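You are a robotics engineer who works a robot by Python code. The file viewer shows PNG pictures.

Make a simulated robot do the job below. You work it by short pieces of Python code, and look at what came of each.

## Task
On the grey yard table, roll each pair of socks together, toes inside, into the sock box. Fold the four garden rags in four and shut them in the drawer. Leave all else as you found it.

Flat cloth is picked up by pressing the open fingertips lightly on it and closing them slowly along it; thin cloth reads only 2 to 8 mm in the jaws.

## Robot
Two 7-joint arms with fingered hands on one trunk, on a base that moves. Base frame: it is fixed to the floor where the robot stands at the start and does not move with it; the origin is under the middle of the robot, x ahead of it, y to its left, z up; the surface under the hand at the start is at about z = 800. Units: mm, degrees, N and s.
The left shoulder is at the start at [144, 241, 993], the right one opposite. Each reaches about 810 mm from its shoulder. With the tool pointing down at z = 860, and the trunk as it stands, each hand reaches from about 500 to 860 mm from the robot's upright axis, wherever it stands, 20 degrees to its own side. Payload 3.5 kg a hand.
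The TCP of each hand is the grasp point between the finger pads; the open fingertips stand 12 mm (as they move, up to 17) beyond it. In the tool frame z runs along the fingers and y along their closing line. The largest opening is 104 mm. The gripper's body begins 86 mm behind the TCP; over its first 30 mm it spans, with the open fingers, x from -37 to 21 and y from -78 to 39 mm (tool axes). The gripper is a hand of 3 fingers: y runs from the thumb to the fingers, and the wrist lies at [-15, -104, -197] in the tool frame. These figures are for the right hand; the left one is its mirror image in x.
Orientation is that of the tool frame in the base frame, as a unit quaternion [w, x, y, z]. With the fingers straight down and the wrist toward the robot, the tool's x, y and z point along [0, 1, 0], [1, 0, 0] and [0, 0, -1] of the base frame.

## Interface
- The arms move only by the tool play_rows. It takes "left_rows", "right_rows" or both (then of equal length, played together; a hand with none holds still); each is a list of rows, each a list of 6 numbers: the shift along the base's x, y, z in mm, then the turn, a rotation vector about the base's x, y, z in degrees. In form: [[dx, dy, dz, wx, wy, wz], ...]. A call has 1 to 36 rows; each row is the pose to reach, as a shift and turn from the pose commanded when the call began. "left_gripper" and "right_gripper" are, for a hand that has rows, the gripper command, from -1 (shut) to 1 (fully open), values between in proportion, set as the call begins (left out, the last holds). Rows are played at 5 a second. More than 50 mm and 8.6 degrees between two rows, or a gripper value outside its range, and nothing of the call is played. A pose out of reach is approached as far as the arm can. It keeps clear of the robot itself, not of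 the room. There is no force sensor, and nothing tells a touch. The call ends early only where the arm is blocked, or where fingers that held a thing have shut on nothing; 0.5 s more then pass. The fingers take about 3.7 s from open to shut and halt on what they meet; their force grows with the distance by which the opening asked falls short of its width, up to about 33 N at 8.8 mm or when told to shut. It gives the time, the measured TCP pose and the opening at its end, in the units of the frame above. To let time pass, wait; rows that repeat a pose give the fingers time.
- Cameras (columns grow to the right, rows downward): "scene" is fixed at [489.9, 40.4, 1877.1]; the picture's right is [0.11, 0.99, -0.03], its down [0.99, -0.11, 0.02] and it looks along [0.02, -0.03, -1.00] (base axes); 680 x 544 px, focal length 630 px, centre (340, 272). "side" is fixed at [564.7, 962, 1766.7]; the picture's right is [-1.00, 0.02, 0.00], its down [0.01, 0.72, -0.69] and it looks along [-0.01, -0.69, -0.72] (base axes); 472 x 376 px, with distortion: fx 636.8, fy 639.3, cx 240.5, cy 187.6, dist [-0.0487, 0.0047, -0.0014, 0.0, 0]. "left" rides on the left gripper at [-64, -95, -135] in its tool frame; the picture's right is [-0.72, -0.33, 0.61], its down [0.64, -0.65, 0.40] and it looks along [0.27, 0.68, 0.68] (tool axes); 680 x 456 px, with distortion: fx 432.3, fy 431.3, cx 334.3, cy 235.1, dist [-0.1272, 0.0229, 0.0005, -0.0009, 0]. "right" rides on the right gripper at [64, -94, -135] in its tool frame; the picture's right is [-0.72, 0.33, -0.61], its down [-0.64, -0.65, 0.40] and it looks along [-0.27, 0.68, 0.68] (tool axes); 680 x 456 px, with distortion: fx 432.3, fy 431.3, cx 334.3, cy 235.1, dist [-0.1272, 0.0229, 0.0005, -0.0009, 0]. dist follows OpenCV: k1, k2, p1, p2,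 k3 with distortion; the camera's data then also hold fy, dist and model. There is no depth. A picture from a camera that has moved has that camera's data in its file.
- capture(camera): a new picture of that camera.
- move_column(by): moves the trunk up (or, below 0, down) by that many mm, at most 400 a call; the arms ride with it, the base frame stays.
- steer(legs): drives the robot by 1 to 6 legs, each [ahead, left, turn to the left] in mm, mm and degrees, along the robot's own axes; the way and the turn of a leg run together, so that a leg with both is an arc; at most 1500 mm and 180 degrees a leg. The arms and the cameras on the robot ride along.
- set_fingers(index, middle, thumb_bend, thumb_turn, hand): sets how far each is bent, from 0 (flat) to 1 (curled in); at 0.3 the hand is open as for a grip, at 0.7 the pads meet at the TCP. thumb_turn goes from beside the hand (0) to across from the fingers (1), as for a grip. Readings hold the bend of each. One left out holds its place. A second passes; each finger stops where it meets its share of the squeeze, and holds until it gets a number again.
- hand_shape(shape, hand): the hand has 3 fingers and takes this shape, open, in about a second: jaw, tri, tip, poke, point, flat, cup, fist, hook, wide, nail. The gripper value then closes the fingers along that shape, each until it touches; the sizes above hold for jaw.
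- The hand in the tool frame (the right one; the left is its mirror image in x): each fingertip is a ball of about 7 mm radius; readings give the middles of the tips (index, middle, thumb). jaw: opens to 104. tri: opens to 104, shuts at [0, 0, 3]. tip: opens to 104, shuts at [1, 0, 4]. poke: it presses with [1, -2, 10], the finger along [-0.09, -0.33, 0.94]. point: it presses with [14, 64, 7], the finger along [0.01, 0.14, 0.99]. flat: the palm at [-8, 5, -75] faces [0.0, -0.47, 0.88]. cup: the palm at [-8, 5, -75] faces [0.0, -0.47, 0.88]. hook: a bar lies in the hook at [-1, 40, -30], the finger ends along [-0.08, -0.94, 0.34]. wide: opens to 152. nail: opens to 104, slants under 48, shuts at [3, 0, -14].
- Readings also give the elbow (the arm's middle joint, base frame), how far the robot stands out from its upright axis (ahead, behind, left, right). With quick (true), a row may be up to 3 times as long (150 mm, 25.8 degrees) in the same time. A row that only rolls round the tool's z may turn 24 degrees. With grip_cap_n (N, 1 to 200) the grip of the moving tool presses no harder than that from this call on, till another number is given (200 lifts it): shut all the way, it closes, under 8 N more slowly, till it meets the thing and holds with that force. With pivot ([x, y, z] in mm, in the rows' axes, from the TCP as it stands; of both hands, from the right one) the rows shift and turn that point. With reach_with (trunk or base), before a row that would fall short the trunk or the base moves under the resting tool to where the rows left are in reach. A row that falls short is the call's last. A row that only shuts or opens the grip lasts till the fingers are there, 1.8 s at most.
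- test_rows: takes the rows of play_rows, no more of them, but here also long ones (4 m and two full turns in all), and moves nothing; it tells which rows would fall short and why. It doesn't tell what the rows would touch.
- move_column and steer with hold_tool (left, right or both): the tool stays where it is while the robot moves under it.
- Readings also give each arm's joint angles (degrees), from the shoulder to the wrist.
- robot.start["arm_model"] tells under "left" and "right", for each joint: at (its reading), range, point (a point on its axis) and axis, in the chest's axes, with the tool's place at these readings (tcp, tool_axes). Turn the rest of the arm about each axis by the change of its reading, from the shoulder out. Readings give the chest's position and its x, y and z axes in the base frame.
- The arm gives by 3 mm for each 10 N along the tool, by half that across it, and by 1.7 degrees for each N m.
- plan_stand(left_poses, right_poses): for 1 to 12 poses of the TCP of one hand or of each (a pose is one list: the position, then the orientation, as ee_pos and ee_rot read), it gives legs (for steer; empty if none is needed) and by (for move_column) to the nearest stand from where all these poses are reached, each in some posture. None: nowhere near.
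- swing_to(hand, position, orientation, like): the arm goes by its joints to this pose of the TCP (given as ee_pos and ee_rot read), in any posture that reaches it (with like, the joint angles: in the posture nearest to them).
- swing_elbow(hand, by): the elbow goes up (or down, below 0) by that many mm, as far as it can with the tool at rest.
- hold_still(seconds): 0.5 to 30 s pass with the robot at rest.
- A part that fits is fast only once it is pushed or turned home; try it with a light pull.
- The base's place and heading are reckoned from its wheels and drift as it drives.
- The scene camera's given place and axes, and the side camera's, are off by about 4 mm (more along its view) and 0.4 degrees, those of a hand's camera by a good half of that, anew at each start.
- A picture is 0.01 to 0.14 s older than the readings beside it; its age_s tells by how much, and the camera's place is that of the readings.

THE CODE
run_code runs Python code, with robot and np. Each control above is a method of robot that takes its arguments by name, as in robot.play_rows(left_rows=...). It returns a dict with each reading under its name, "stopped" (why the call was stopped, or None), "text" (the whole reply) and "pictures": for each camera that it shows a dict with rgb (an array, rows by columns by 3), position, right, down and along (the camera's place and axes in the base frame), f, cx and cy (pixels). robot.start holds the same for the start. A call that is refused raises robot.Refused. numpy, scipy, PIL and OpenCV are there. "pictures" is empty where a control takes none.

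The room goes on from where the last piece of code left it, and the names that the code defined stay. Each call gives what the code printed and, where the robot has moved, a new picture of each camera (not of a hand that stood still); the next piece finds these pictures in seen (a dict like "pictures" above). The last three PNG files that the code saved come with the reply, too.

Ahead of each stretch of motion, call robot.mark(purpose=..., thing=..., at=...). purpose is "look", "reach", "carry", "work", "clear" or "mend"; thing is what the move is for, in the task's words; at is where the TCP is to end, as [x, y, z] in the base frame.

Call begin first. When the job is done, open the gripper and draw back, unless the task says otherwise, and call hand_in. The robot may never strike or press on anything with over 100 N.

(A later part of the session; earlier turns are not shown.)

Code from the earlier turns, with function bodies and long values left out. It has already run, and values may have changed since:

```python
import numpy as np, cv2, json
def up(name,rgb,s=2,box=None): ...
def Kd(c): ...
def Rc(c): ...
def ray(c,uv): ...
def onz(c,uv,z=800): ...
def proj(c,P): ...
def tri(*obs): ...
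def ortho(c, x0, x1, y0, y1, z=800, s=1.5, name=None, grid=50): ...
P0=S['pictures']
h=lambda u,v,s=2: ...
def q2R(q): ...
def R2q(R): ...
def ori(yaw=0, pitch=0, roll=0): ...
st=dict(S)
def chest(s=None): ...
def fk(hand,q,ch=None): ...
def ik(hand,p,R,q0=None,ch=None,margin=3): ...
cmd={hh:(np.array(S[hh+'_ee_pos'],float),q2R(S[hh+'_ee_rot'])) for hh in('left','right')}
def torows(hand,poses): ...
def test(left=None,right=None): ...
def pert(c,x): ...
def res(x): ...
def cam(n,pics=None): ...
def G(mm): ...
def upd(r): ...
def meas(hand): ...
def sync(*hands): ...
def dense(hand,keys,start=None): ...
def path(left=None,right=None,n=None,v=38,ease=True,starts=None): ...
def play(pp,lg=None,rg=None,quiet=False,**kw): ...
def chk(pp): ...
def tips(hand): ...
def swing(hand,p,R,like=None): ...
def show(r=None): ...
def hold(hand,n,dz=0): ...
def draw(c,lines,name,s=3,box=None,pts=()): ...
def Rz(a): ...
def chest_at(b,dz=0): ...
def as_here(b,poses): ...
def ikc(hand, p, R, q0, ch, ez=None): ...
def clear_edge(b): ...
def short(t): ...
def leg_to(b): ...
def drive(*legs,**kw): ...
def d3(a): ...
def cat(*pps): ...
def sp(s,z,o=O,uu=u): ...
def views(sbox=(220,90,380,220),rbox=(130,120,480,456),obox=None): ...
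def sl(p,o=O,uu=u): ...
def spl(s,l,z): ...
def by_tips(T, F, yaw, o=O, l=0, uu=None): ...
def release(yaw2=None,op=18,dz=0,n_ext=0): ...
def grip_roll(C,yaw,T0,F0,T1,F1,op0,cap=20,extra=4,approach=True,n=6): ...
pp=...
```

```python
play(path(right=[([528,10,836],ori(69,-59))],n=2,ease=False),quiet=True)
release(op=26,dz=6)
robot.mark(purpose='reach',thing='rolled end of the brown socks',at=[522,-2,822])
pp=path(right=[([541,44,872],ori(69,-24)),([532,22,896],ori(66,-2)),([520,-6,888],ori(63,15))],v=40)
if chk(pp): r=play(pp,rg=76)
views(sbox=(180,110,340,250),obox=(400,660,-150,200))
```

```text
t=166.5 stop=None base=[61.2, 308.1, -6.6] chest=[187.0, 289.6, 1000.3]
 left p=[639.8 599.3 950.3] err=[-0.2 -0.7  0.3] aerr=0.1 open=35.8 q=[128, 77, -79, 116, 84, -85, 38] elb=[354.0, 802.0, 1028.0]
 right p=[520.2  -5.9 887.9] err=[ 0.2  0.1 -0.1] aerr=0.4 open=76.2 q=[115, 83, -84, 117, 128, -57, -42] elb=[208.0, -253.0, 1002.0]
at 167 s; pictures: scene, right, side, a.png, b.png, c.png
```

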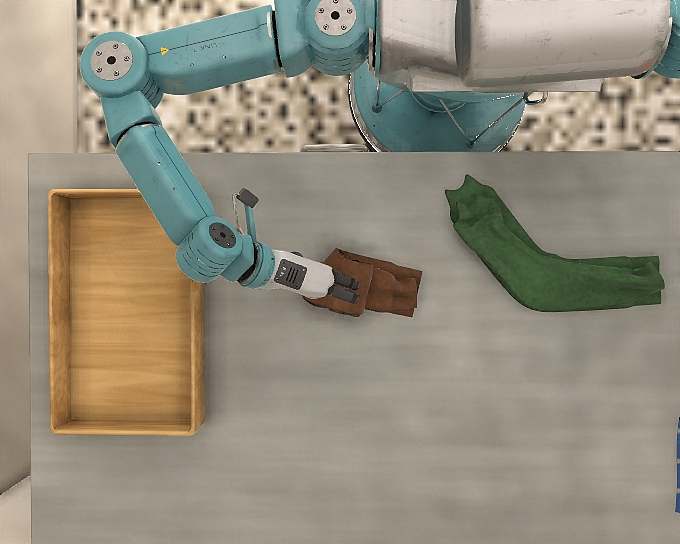

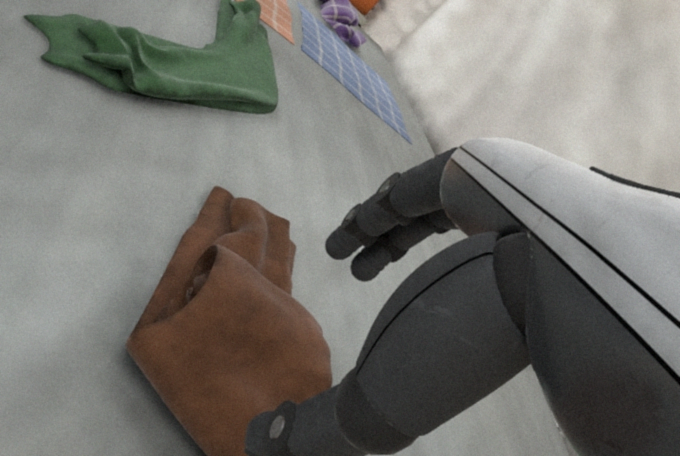

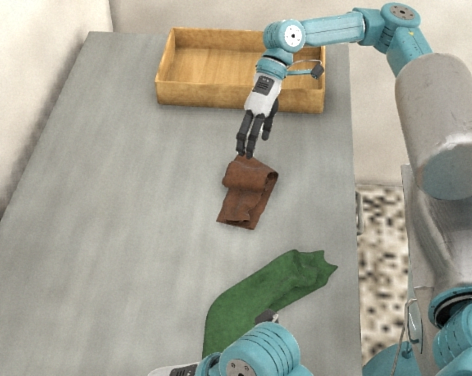

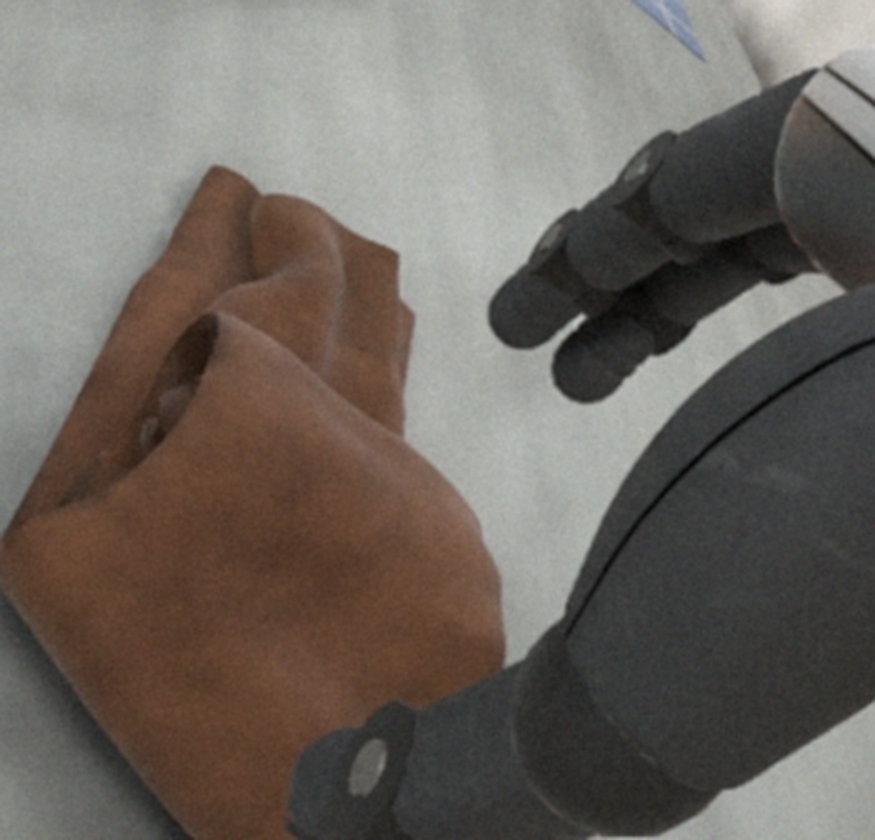

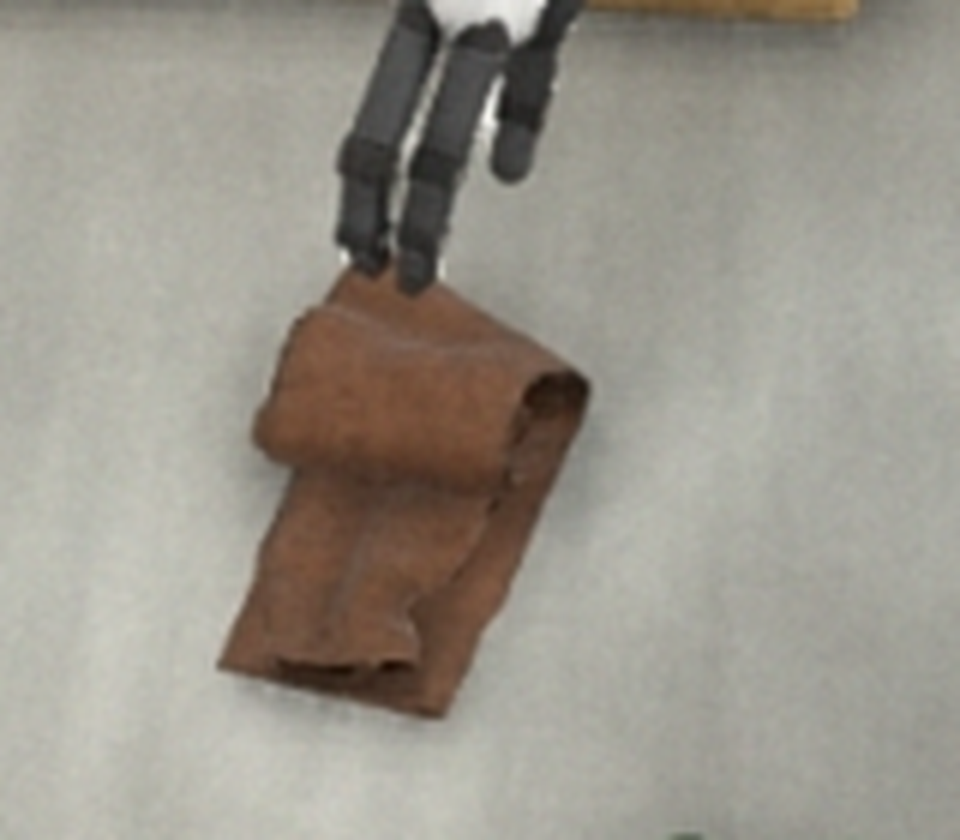

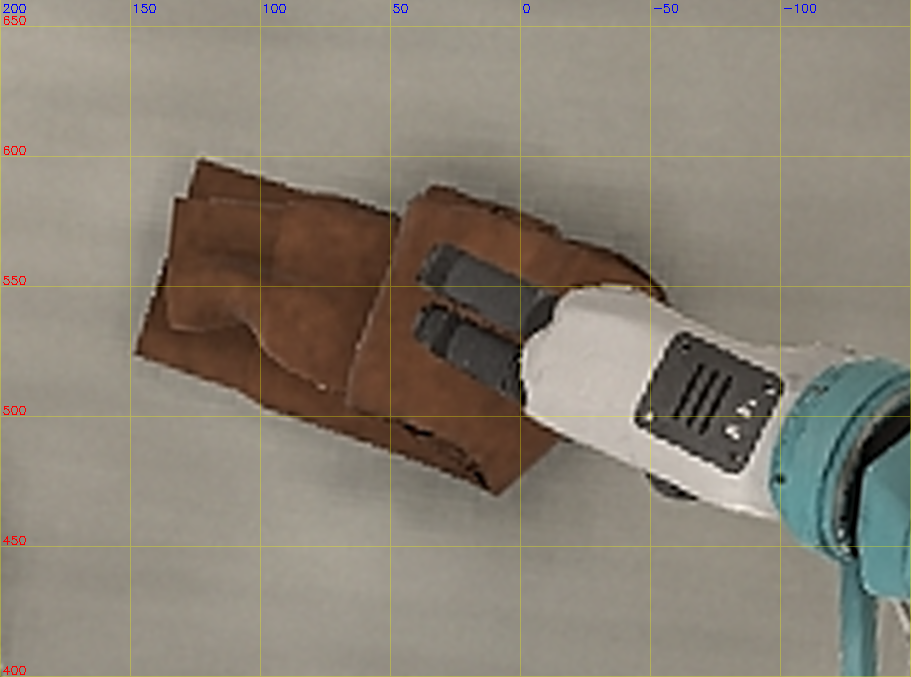

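```python
grip_roll((527,13),66,(-53,808.5),(48,845),(-4,808.6),(20,823),93)
views(sbox=(180,110,340,250))
```

```text
[array([ 49.1,   6.3, 843.7]), array([ 48.5, -10.3, 843. ]), array([-5.360e+01, -4.000e-01,  8.081e+02])] 93.0
t=172.3 stop=None base=[61.2, 308.1, -6.6] chest=[186.7, 289.8, 1000.3]
 left p=[639.6 599.4 950.4] err=[-0.4 -0.6  0.4] aerr=0.1 open=35.8 q=[128, 77, -79, 116, 84, -85, 38] elb=[354.0, 802.0, 1028.0]
 right p=[530.5  18.1 821.7] err=[ 1.  -0.6  2.9] aerr=0.3 open=3.1 q=[97, 84, -87, 115, 151, -41, -78] elb=[205.0, -253.0, 981.0]
[array([ 11.7,  12.1, 820.5]), array([ 14.9, -11.6, 821.6]), array([-6.300e+00,  2.000e-01,  8.117e+02])]
at 173 s; pictures: scene, right, side, a.png, b.png
```

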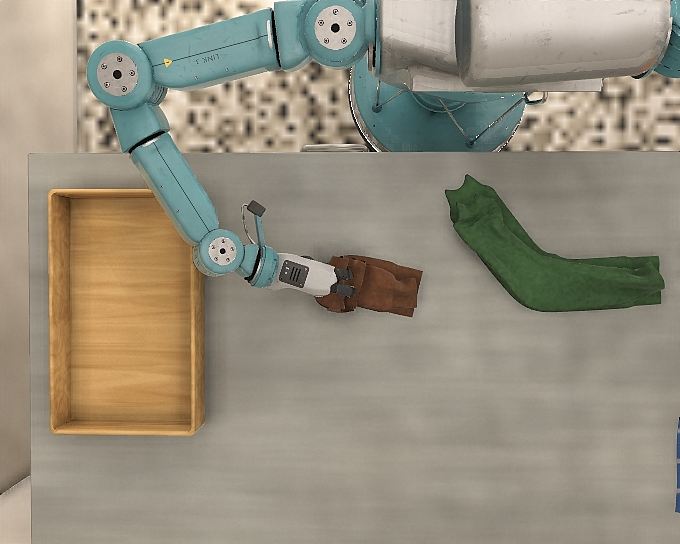

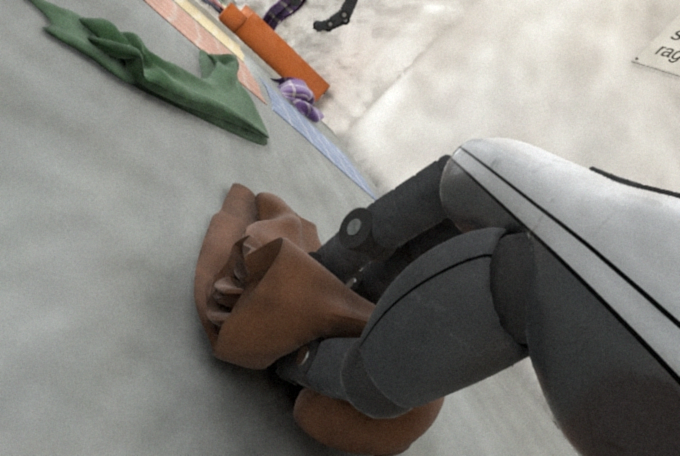

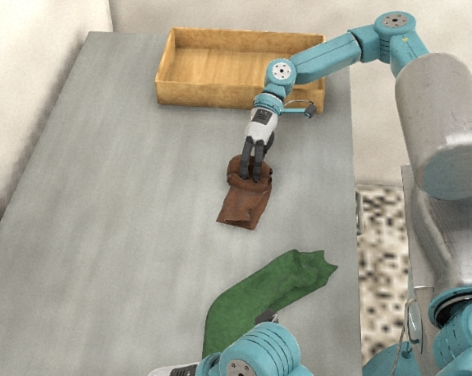

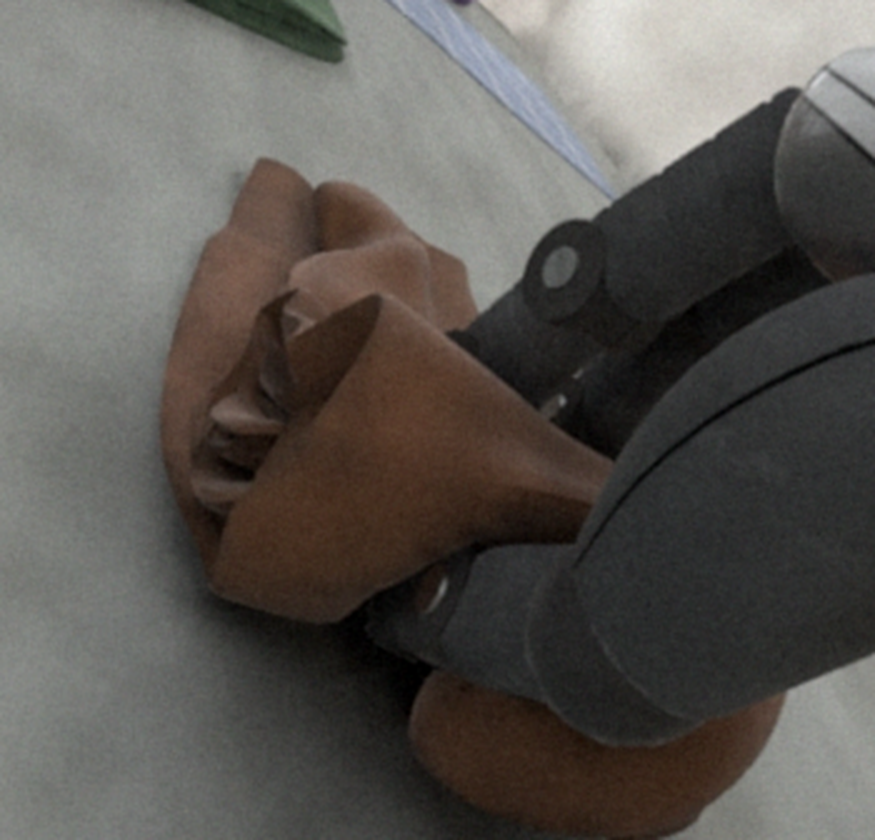

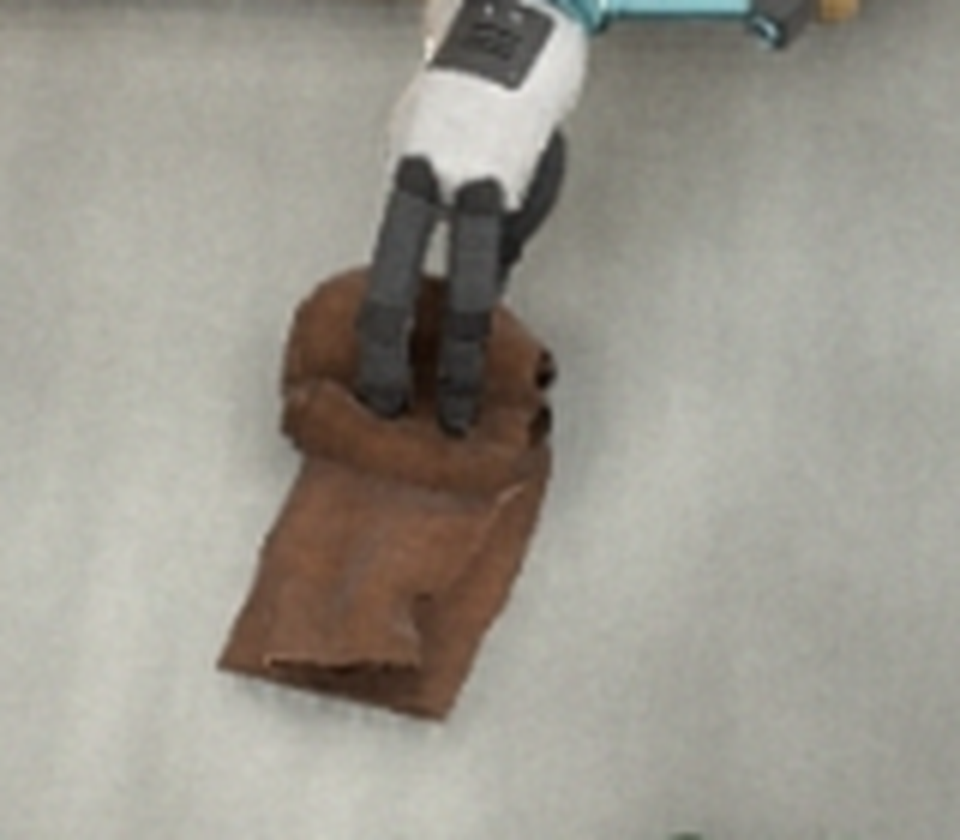

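```python
up('c.png',robot.capture(camera='right')['pictures']['right']['rgb'],3,(200,0,680,160))
c=robot.capture(camera='right')['pictures']['right'];print(c['position'],ray(c,(665,52)))
robot.mark(purpose='work',thing='roll the brown socks',at=[539,60,840])
pp=path(right=[([530,19,844],ori(66,14)),([532,26,863],ori(68,-16)),([535,38,866],ori(70,-44)),([537,50,854],ori(72,-62)),([539,60,840],ori(73,-62))],v=30)
print(len(pp['right']))
if chk(pp): r=play(pp)
views(sbox=(180,110,340,250))
```

```text
[408.3 -93.4 888.9] [[0.69092604 0.52799726 0.49380168]]
19
t=176.8 stop=None base=[61.2, 308.1, -6.6] chest=[187.3, 289.6, 999.5]
 left p=[639.8 599.2 950.4] err=[-0.2 -0.8  0.4] aerr=0.1 open=35.8 q=[128, 77, -79, 116, 84, -85, 38] elb=[355.0, 802.0, 1028.0]
 right p=[538.7  60.  840.1] err=[-0.3  0.   0.1] aerr=0.3 open=0.0 q=[129, 20, -108, 96, 103, -102, -8] elb=[448.0, -60.1, 1079.0]
at 177 s; pictures: scene, right, side, c.png, a.png, b.png
```

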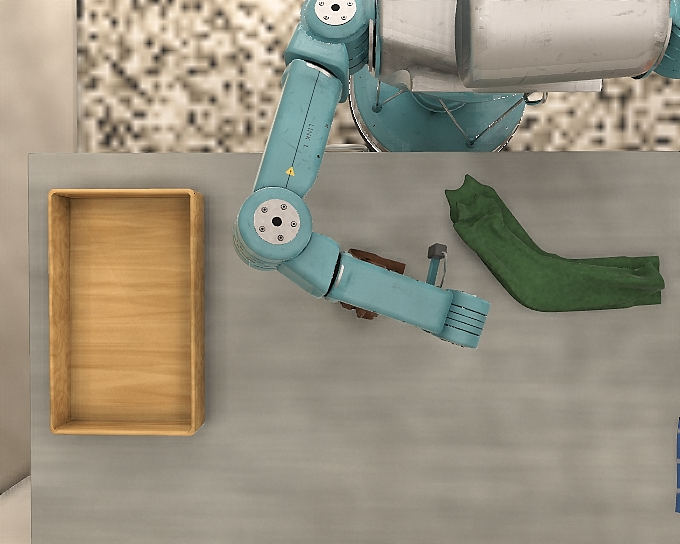

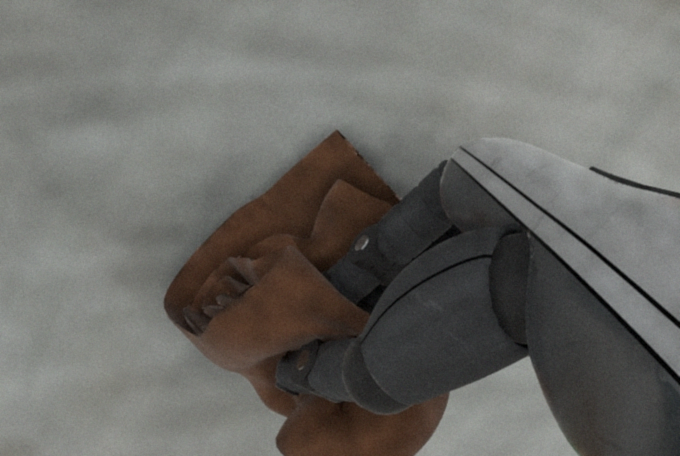

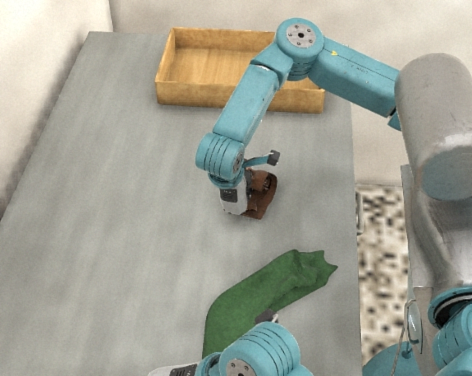

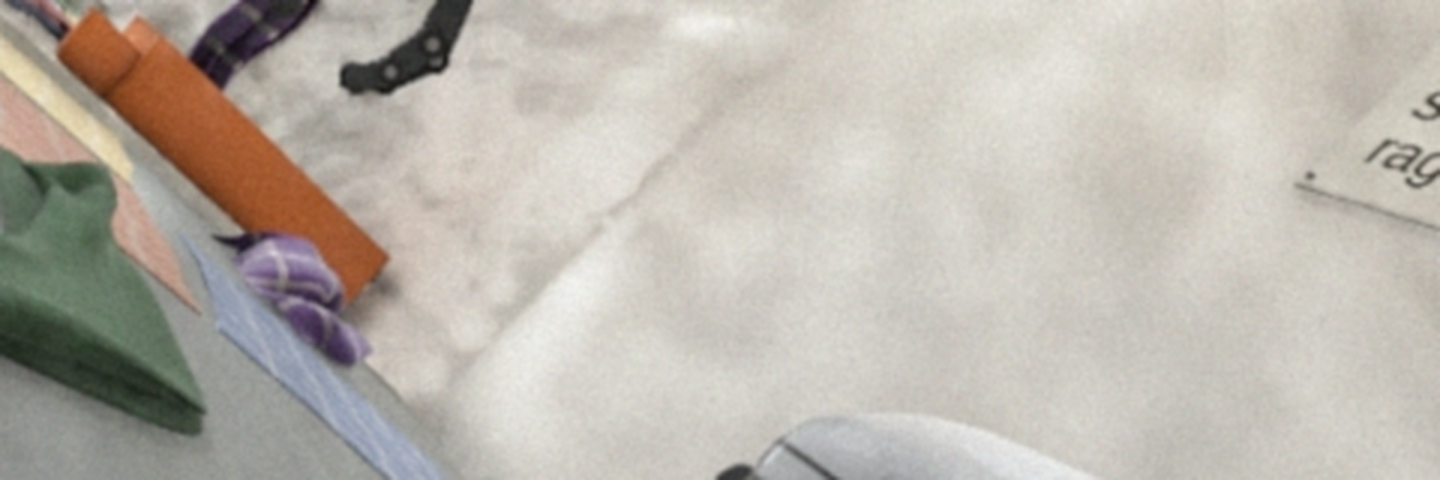

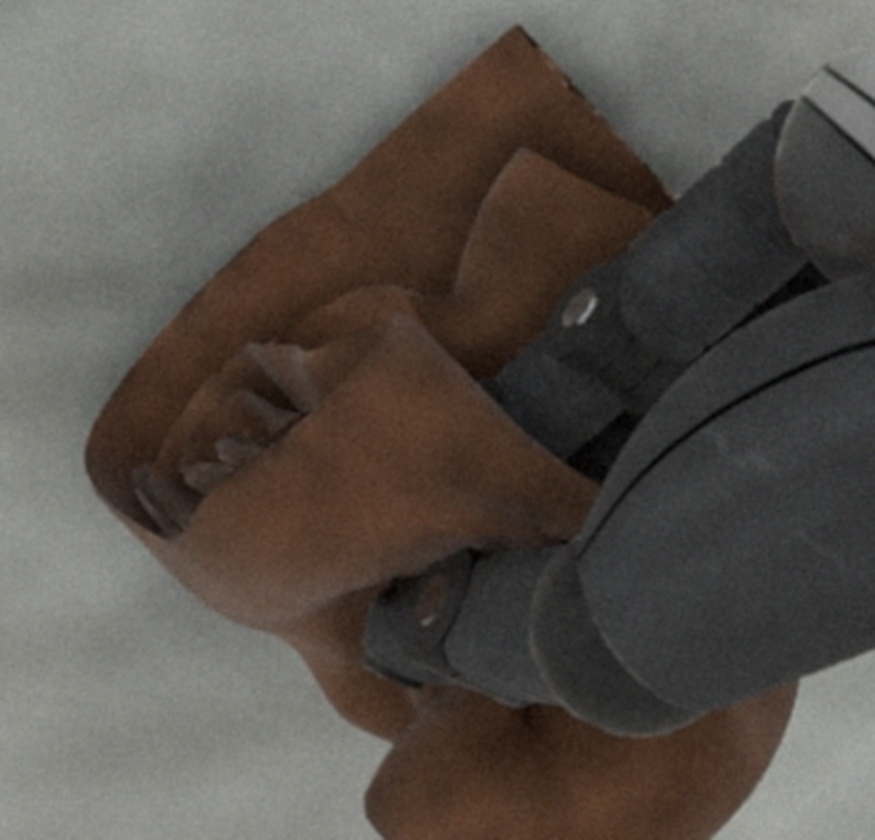

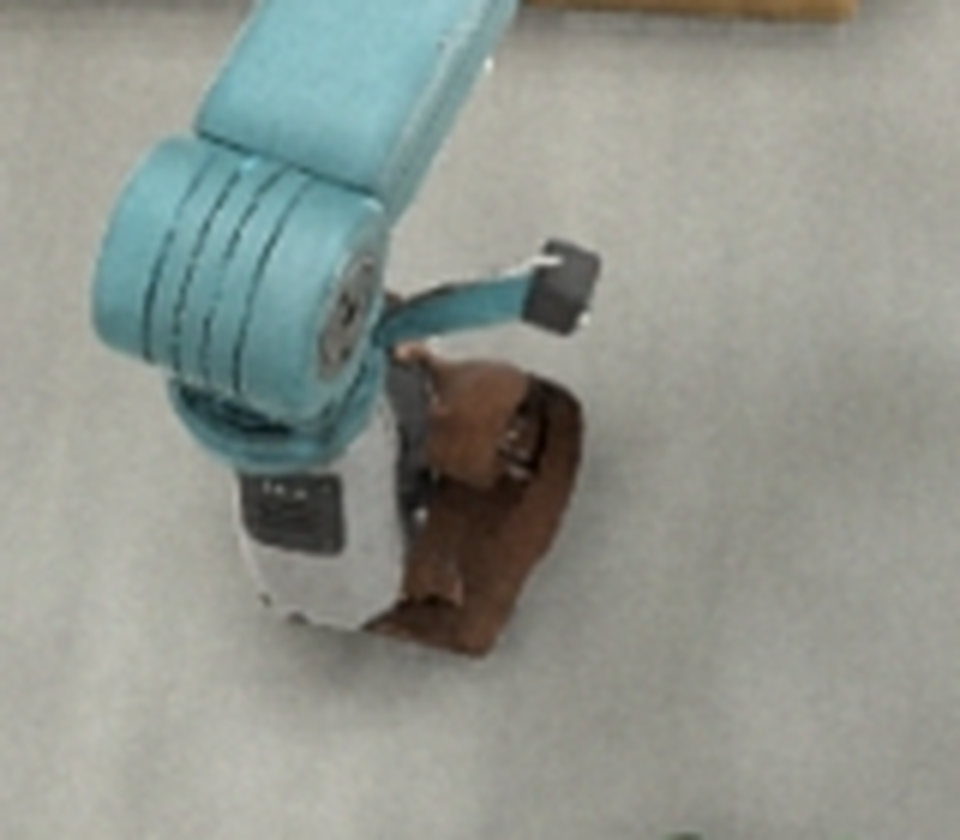

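```python
play(path(right=[([532,64,838],ori(73,-61))],n=2,ease=False),quiet=True)
release(op=28,dz=10)
robot.mark(purpose='reach',thing='rolled brown socks',at=[532,62,822])
pp=path(right=[([543,100,880],ori(73,-25)),([537,80,902],ori(72,-3)),([530,55,895],ori(71,15))],v=40)
if chk(pp): r=play(pp,rg=84)
views(sbox=(180,110,340,250),obox=(400,660,-100,250))
```

```text
t=182.2 stop=None base=[61.2, 308.1, -6.6] chest=[187.0, 289.6, 1000.1]
 left p=[639.8 599.3 950.3] err=[-0.2 -0.7  0.3] aerr=0.1 open=35.8 q=[128, 77, -79, 116, 84, -85, 38] elb=[354.0, 802.0, 1028.0]
 right p=[530.3  54.7 894.9] err=[ 0.3 -0.3 -0.1] aerr=0.3 open=83.2 q=[113, 72, -80, 117, 127, -57, -39] elb=[264.0, -242.0, 1004.0]
at 182 s; pictures: scene, right, side, a.png, b.png, c.png
```

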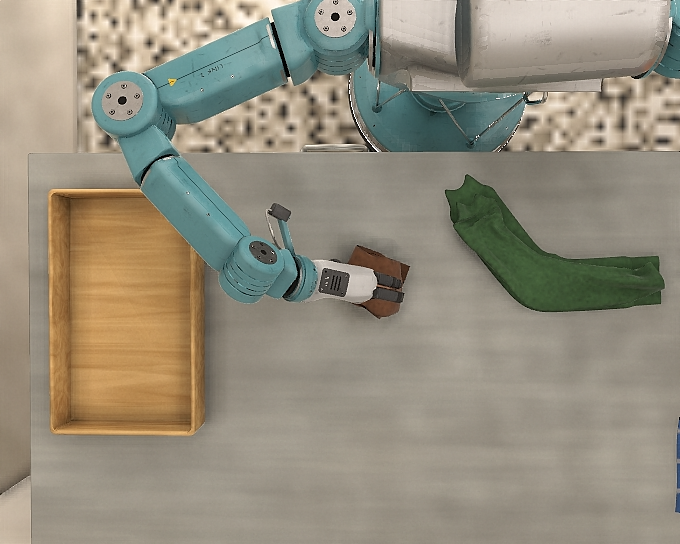

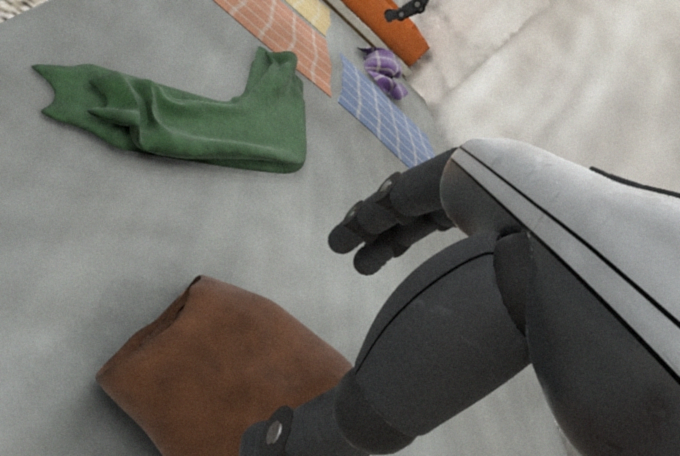

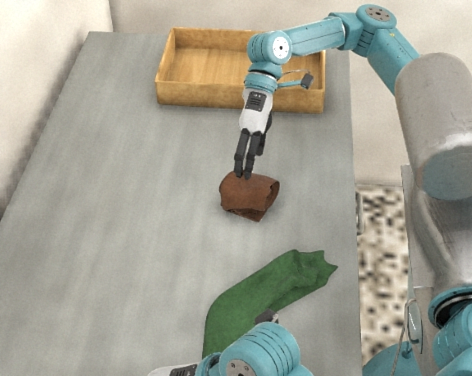

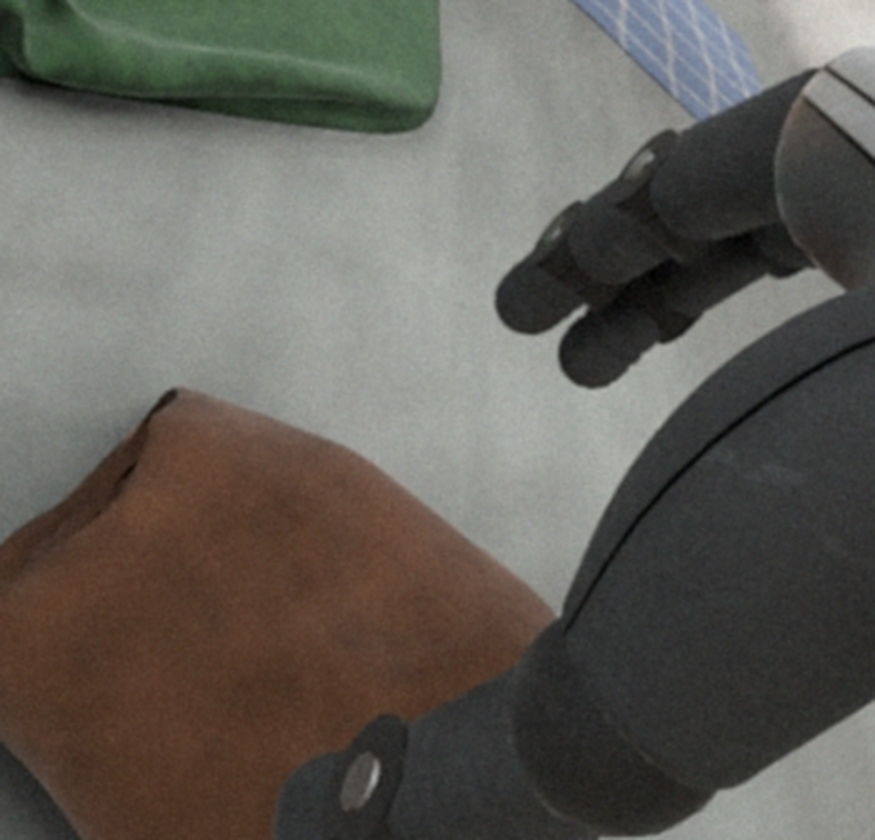

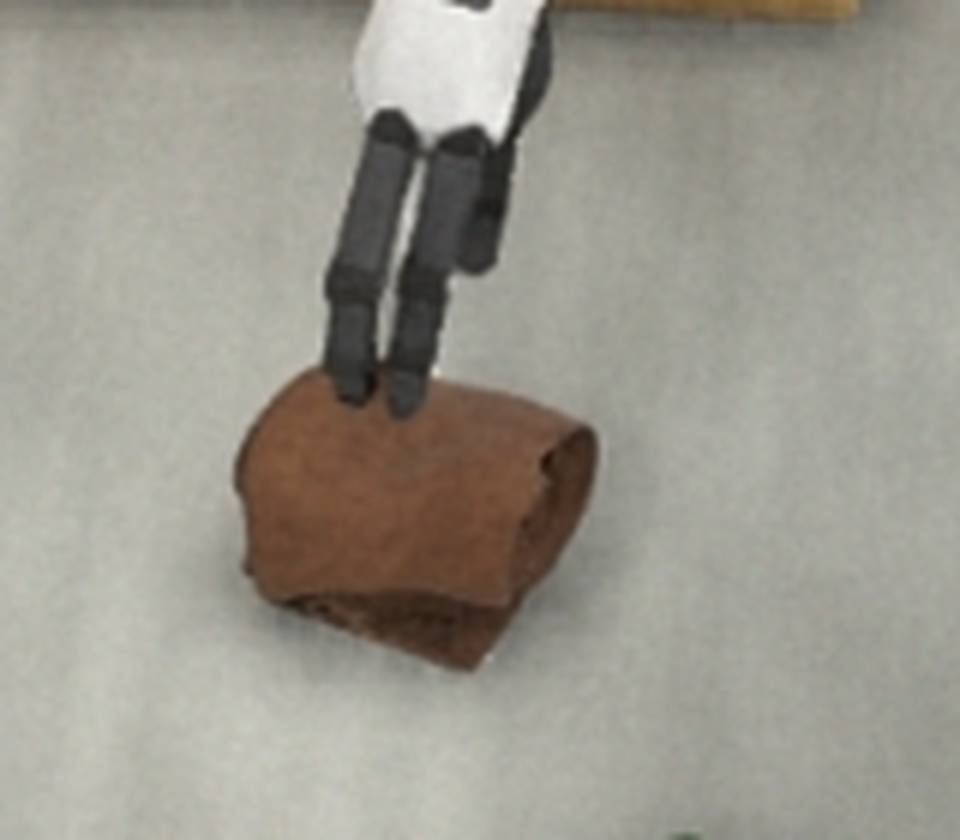

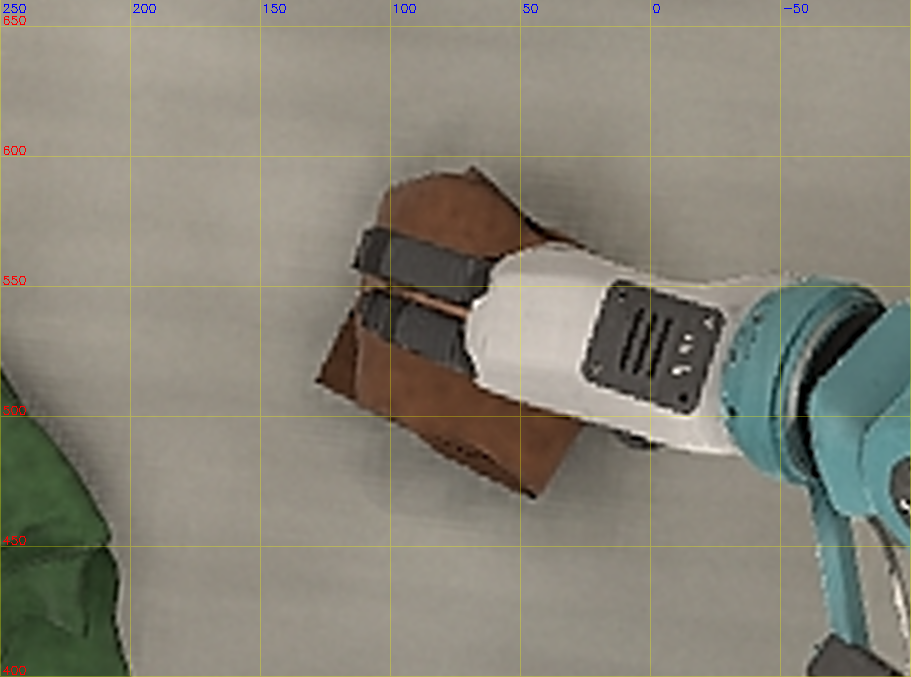

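```python
CT={'left':(np.array([-64,-95,-135.]),np.array([[-0.72,-0.33,0.61],[0.64,-0.65,0.40],[0.27,0.68,0.68]])),
    'right':(np.array([64,-94,-135.]),np.array([[-0.72,0.33,-0.61],[-0.64,-0.65,0.40],[-0.27,0.68,0.68]]))}
def vcam(hand,p,R):
    c=dict(P0[hand]);o,A=CT[hand];c['position']=np.array(p)+R@o;B=A@R.T;c['right'],c['down'],c['along']=B;return c
sign=np.array([1070,280,1460.])
pl,Rl=cmd['left'];W=pl+Rl@np.array([15,-104,-197.])
for yaw,pt,rl in[(-8,45,0),(-8,55,0),(-20,55,0),(-20,65,0),(-8,65,0),(-30,60,0)]:
    R=ori(yaw,pt,rl);p=W-R@np.array([15,-104,-197.]);print(yaw,pt,p.round(),proj(vcam('left',p,R),sign).round(),short(test(left=[(p,R)])))
```

```text
-8 45 [ 748.  585. 1081.] [ 342. -167.] ok
-8 55 [ 756.  584. 1119.] [405. -91.] ok
-20 55 [ 742.  540. 1119.] [343.  -3.] ok
-20 65 [ 743.  539. 1158.] [402.  62.] ok
-8 65 [ 757.  584. 1158.] [465. -21.] ok
-30 60 [ 724.  505. 1139.] [321.  89.] ok
at 182 s; pictures: scene, side
```

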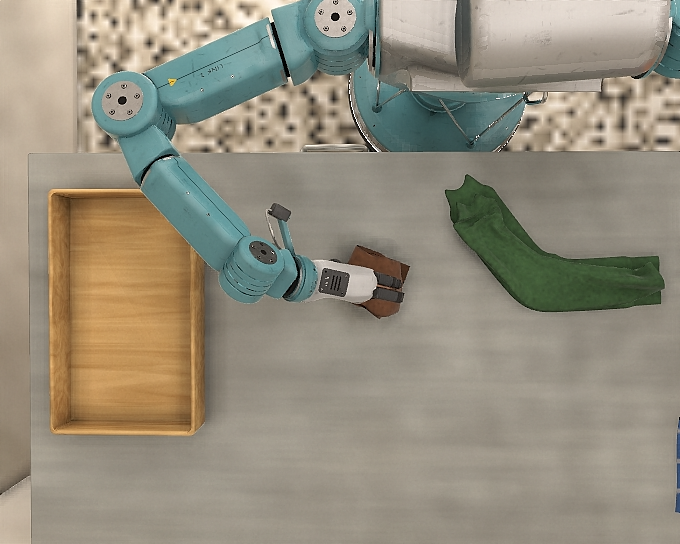

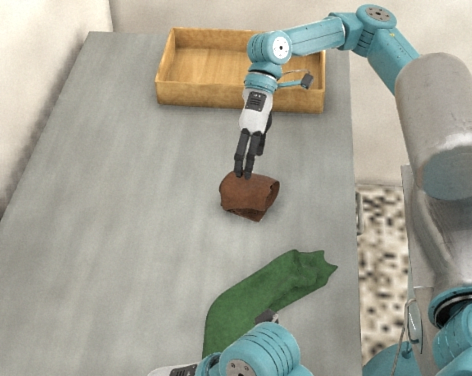

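```python
R=ori(-24,70,0);p=W-R@np.array([15,-104,-197.]);print(p.round(),proj(vcam('left',p,R),sign).round())
Rm=ori(-16,35);pm=W-Rm@np.array([15,-104,-197.])
pp=path(left=[(pm,Rm),(p,R)],v=40)
robot.mark(purpose='look',thing='wall sign about the rags',at=list(p))
if chk(pp): r=play(pp)
up('a.png',robot.capture(camera='left')['pictures']['left']['rgb'],2)
```

```text
[ 735.  526. 1177.] [409. 117.]
t=184.8 stop=None base=[61.2, 308.1, -6.6] chest=[186.6, 289.7, 1001.0]
 left p=[ 734.4  525.4 1178. ] err=[-0.2 -0.5  0.6] aerr=0.1 open=35.8 q=[118, 76, -67, 116, 31, -26, 65] elb=[360.0, 801.0, 1018.0]
 right p=[530.4  54.7 894.8] err=[ 0.4 -0.3 -0.2] aerr=0.1 open=83.2 q=[113, 72, -81, 117, 127, -57, -39] elb=[264.0, -242.0, 1005.0]
at 185 s; pictures: scene, left, side, a.png
```

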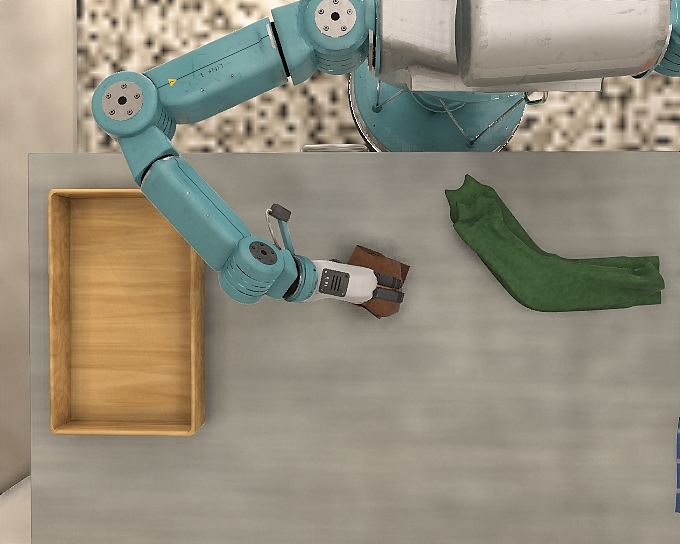

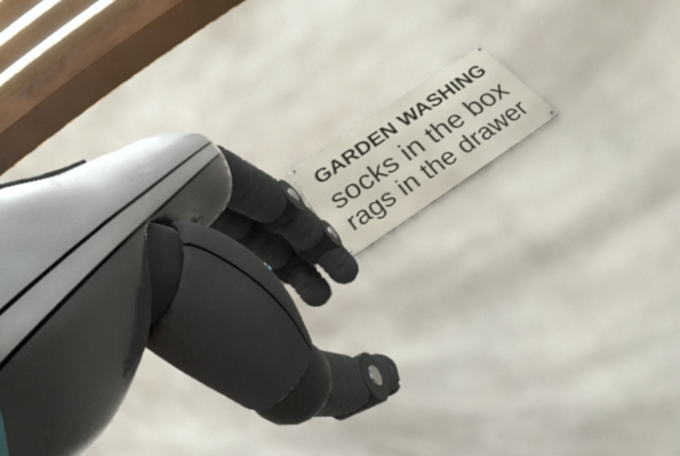

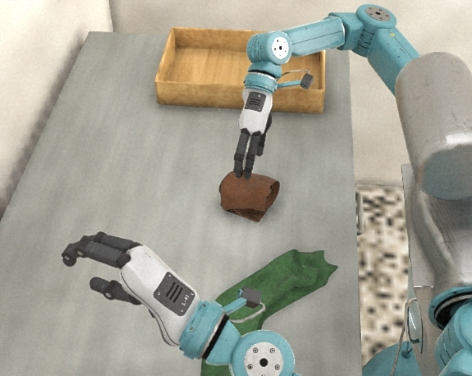

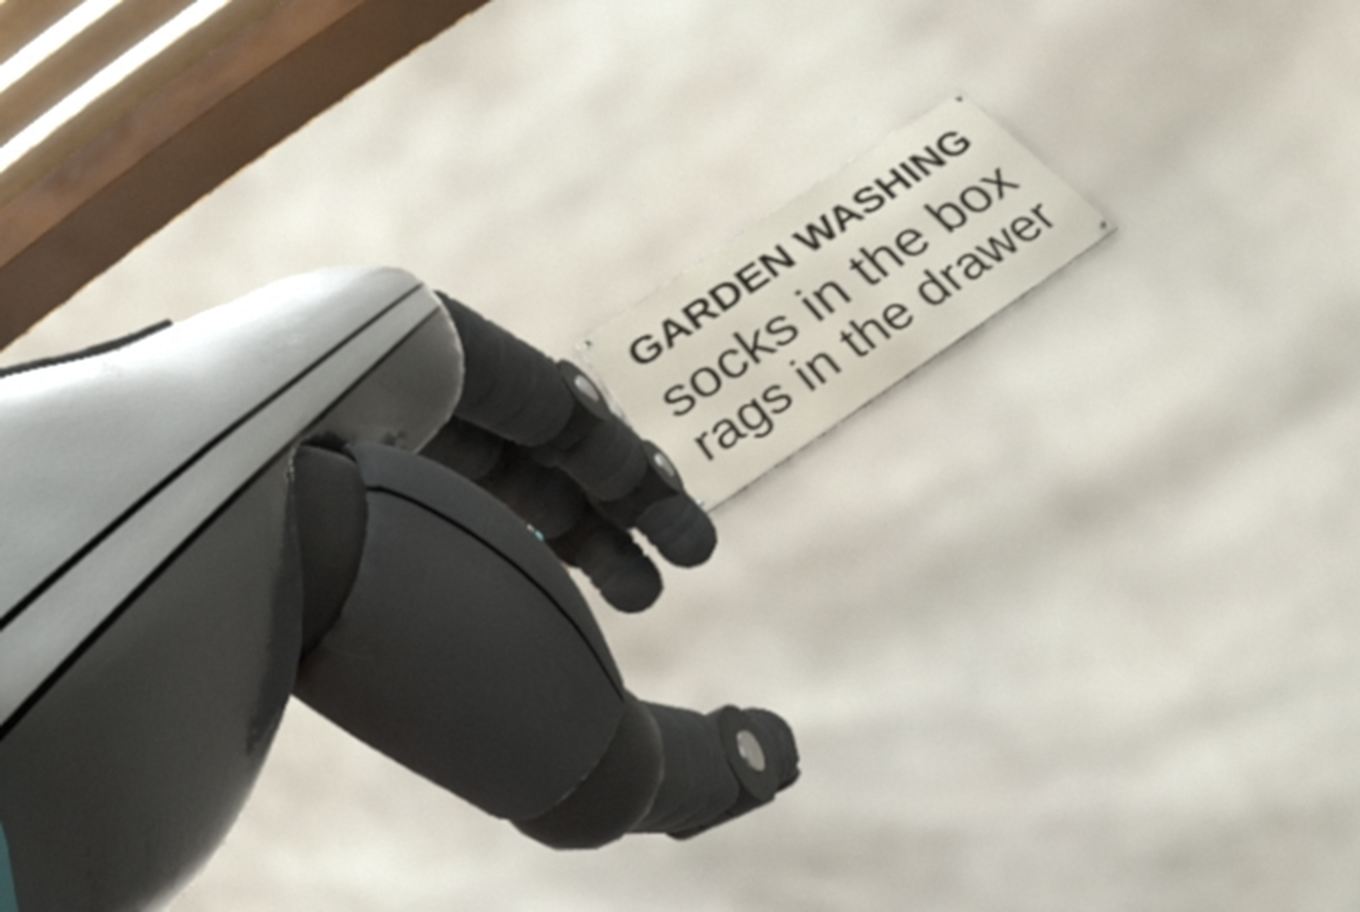

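```python
cs=cam('scene');cd=cam('side')
print('box floor',[onz(cs,uv,806).round() for uv in[(70,421),(191,421),(72,197),(191,197)]])
print('box rim',[onz(cs,uv,868).round() for uv in[(52,433),(194,434),(48,190),(194,189)]])
z6=lambda a,b,o=(180,110):((a+.5)/6-.5+o[0],(b+.5)/6-.5+o[1])
print('back edge',onz(cd,z6(598,432),825).round(),onz(cd,z6(310,368),845).round())
robot.mark(purpose='reach',thing='rolled brown socks',at=[527,62,820])
C=np.array([528,64,0.]);yaw=68
T0,F0,T1,F1=map(np.array,((-55,808.8),(54,840),(-13,809),(11,821)))
pp=path(left=[([690,640,1100],ori(-5,35)),([620,700,1060],ori(10,8))],right=[by_tips(T0+[-2,28],F0+[-2,28],yaw,o=C),by_tips(T0,F0,yaw,o=C)],n=10)
if chk(pp): r=play(pp,rg=99)
N=15
cl=[by_tips(T0+(T1-T0)*k/N,F0+(F1-F0)*k/N,yaw,o=C) for k in range(1,N+1)];cl+=[cl[-1]]*4
print([sl(t,C,d3(yaw)) for t in tips('right')])
views(sbox=(180,110,340,250))
```

```text
box floor [array([ 717., -480.,  806.]), array([ 738., -271.,  806.]), array([ 334., -431.,  806.]), array([ 357., -227.,  806.])]
box rim [array([ 720., -481.,  868.]), array([ 745., -250.,  868.]), array([ 328., -441.,  868.]), array([ 352., -205.,  868.])]
back edge [469.  36. 825.] [568.  23. 845.]
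t=187.3 stop=None base=[61.2, 308.1, -6.6] chest=[186.6, 289.6, 1001.0]
 left p=[ 619.5  698.8 1060.6] err=[-0.5 -1.2  0.6] aerr=0.4 open=35.8 q=[134, 80, -64, 107, 78, -101, 37] elb=[334.0, 809.0, 1038.0]
 right p=[527.2  62.5 827.6] err=[-0.3 -0.1 -0.2] aerr=0.3 open=98.8 q=[104, 74, -84, 122, 120, -46, -40] elb=[253.0, -245.0, 986.0]
[array([ 52.4,   6.2, 838.3]), array([ 54.1, -11. , 839.4]), array([-5.560e+01, -6.000e-01,  8.101e+02])]
at 187 s; pictures: scene, right, left, side, a.png, b.png
```

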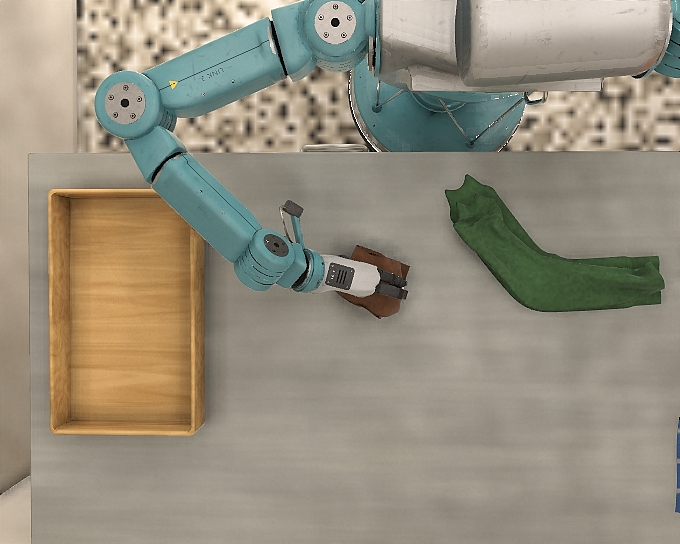

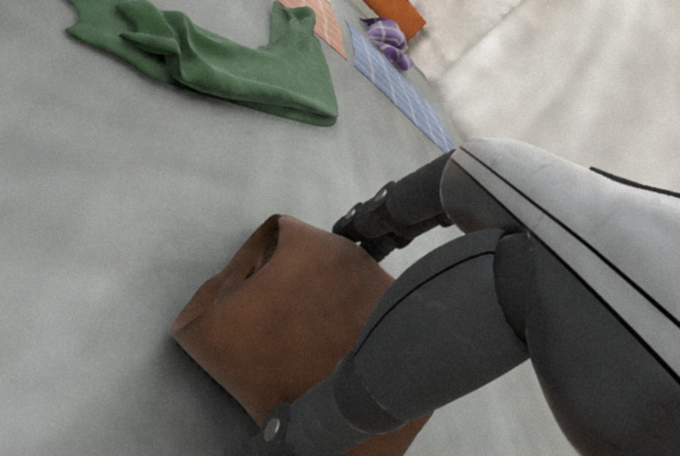

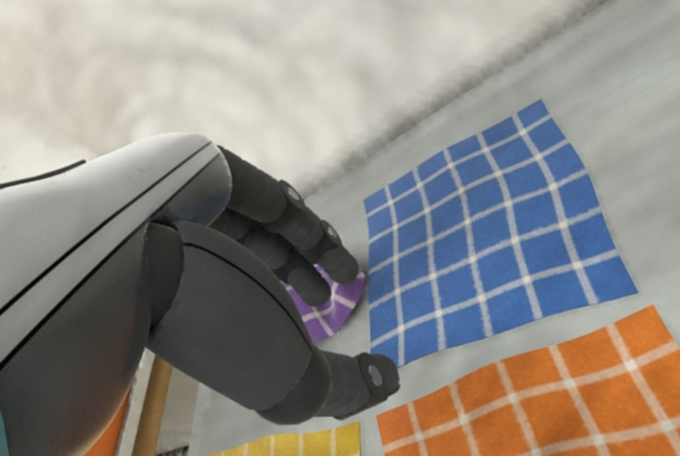

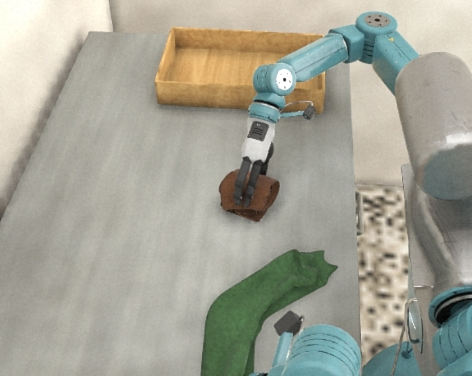

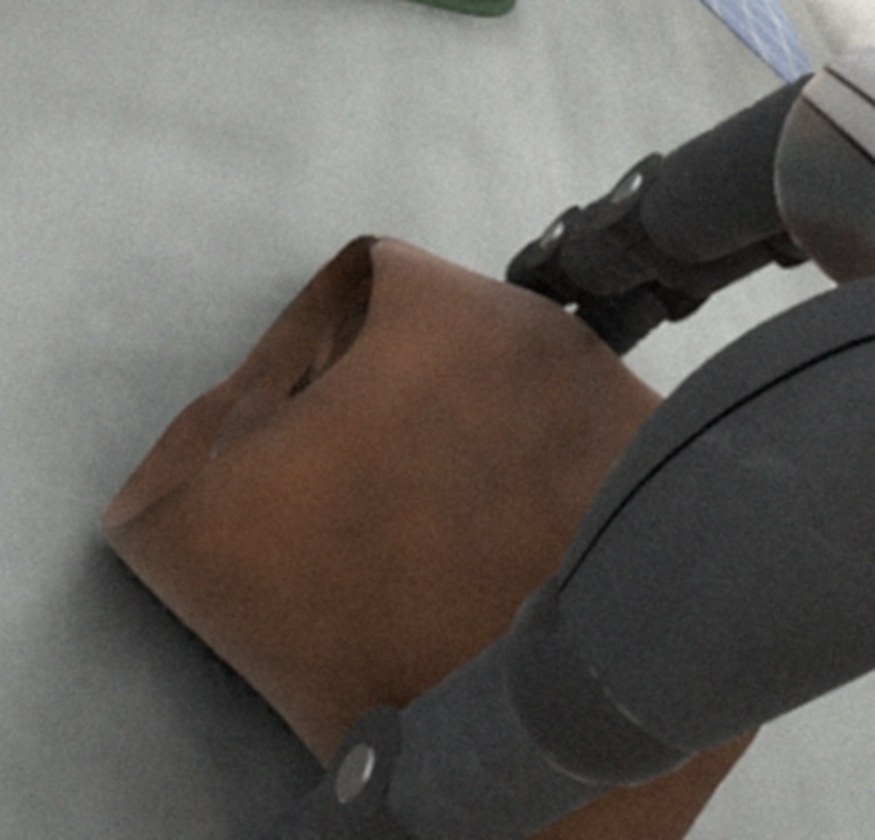

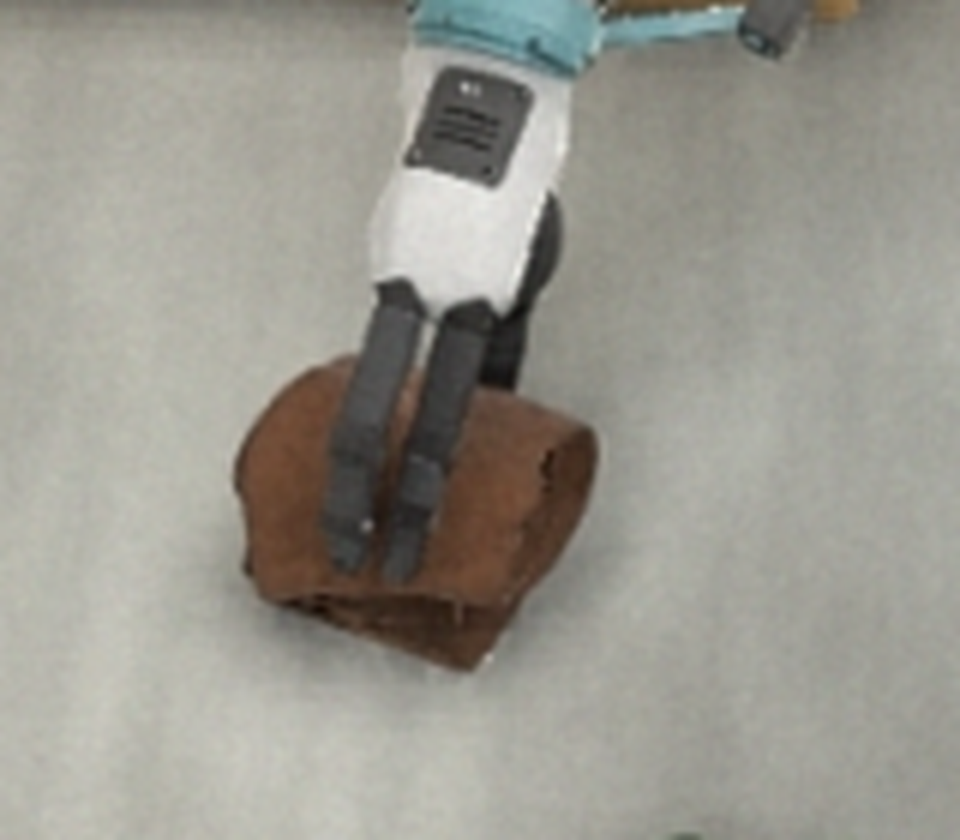

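```python
LV1=seen['left']
r=play({'right':cl},rg=0,grip_cap_n=15,quiet=True);print([sl(t,C,d3(yaw)) for t in tips('right')])
robot.mark(purpose='carry',thing='rolled brown socks',at=[650,-362,824])
pp=path(right=[([529,60,860],ori(66,27)),([545,20,940],ori(55,25))],v=26)
if chk(pp): r=play(pp)
views(sbox=(180,70,340,230),rbox=(100,120,520,456))
```

```text
[array([ 47.6,   5.4, 842.9]), array([  5.5, -12.2, 820.4]), array([-2.220e+01, -2.000e-01,  8.098e+02])]
t=193.9 stop=None base=[61.2, 308.1, -6.6] chest=[186.6, 289.7, 1001.0]
 left p=[ 619.5  698.9 1060.7] err=[-0.5 -1.1  0.7] aerr=0.5 open=35.8 q=[134, 80, -64, 107, 78, -101, 37] elb=[334.0, 809.0, 1038.0]
 right p=[545.1  20.2 940.5] err=[0.1 0.2 0.5] aerr=0.4 open=29.7 q=[108, 82, -71, 120, 126, -48, -31] elb=[212.0, -252.0, 1001.0]
at 195 s; pictures: scene, right, side, a.png, b.png
```

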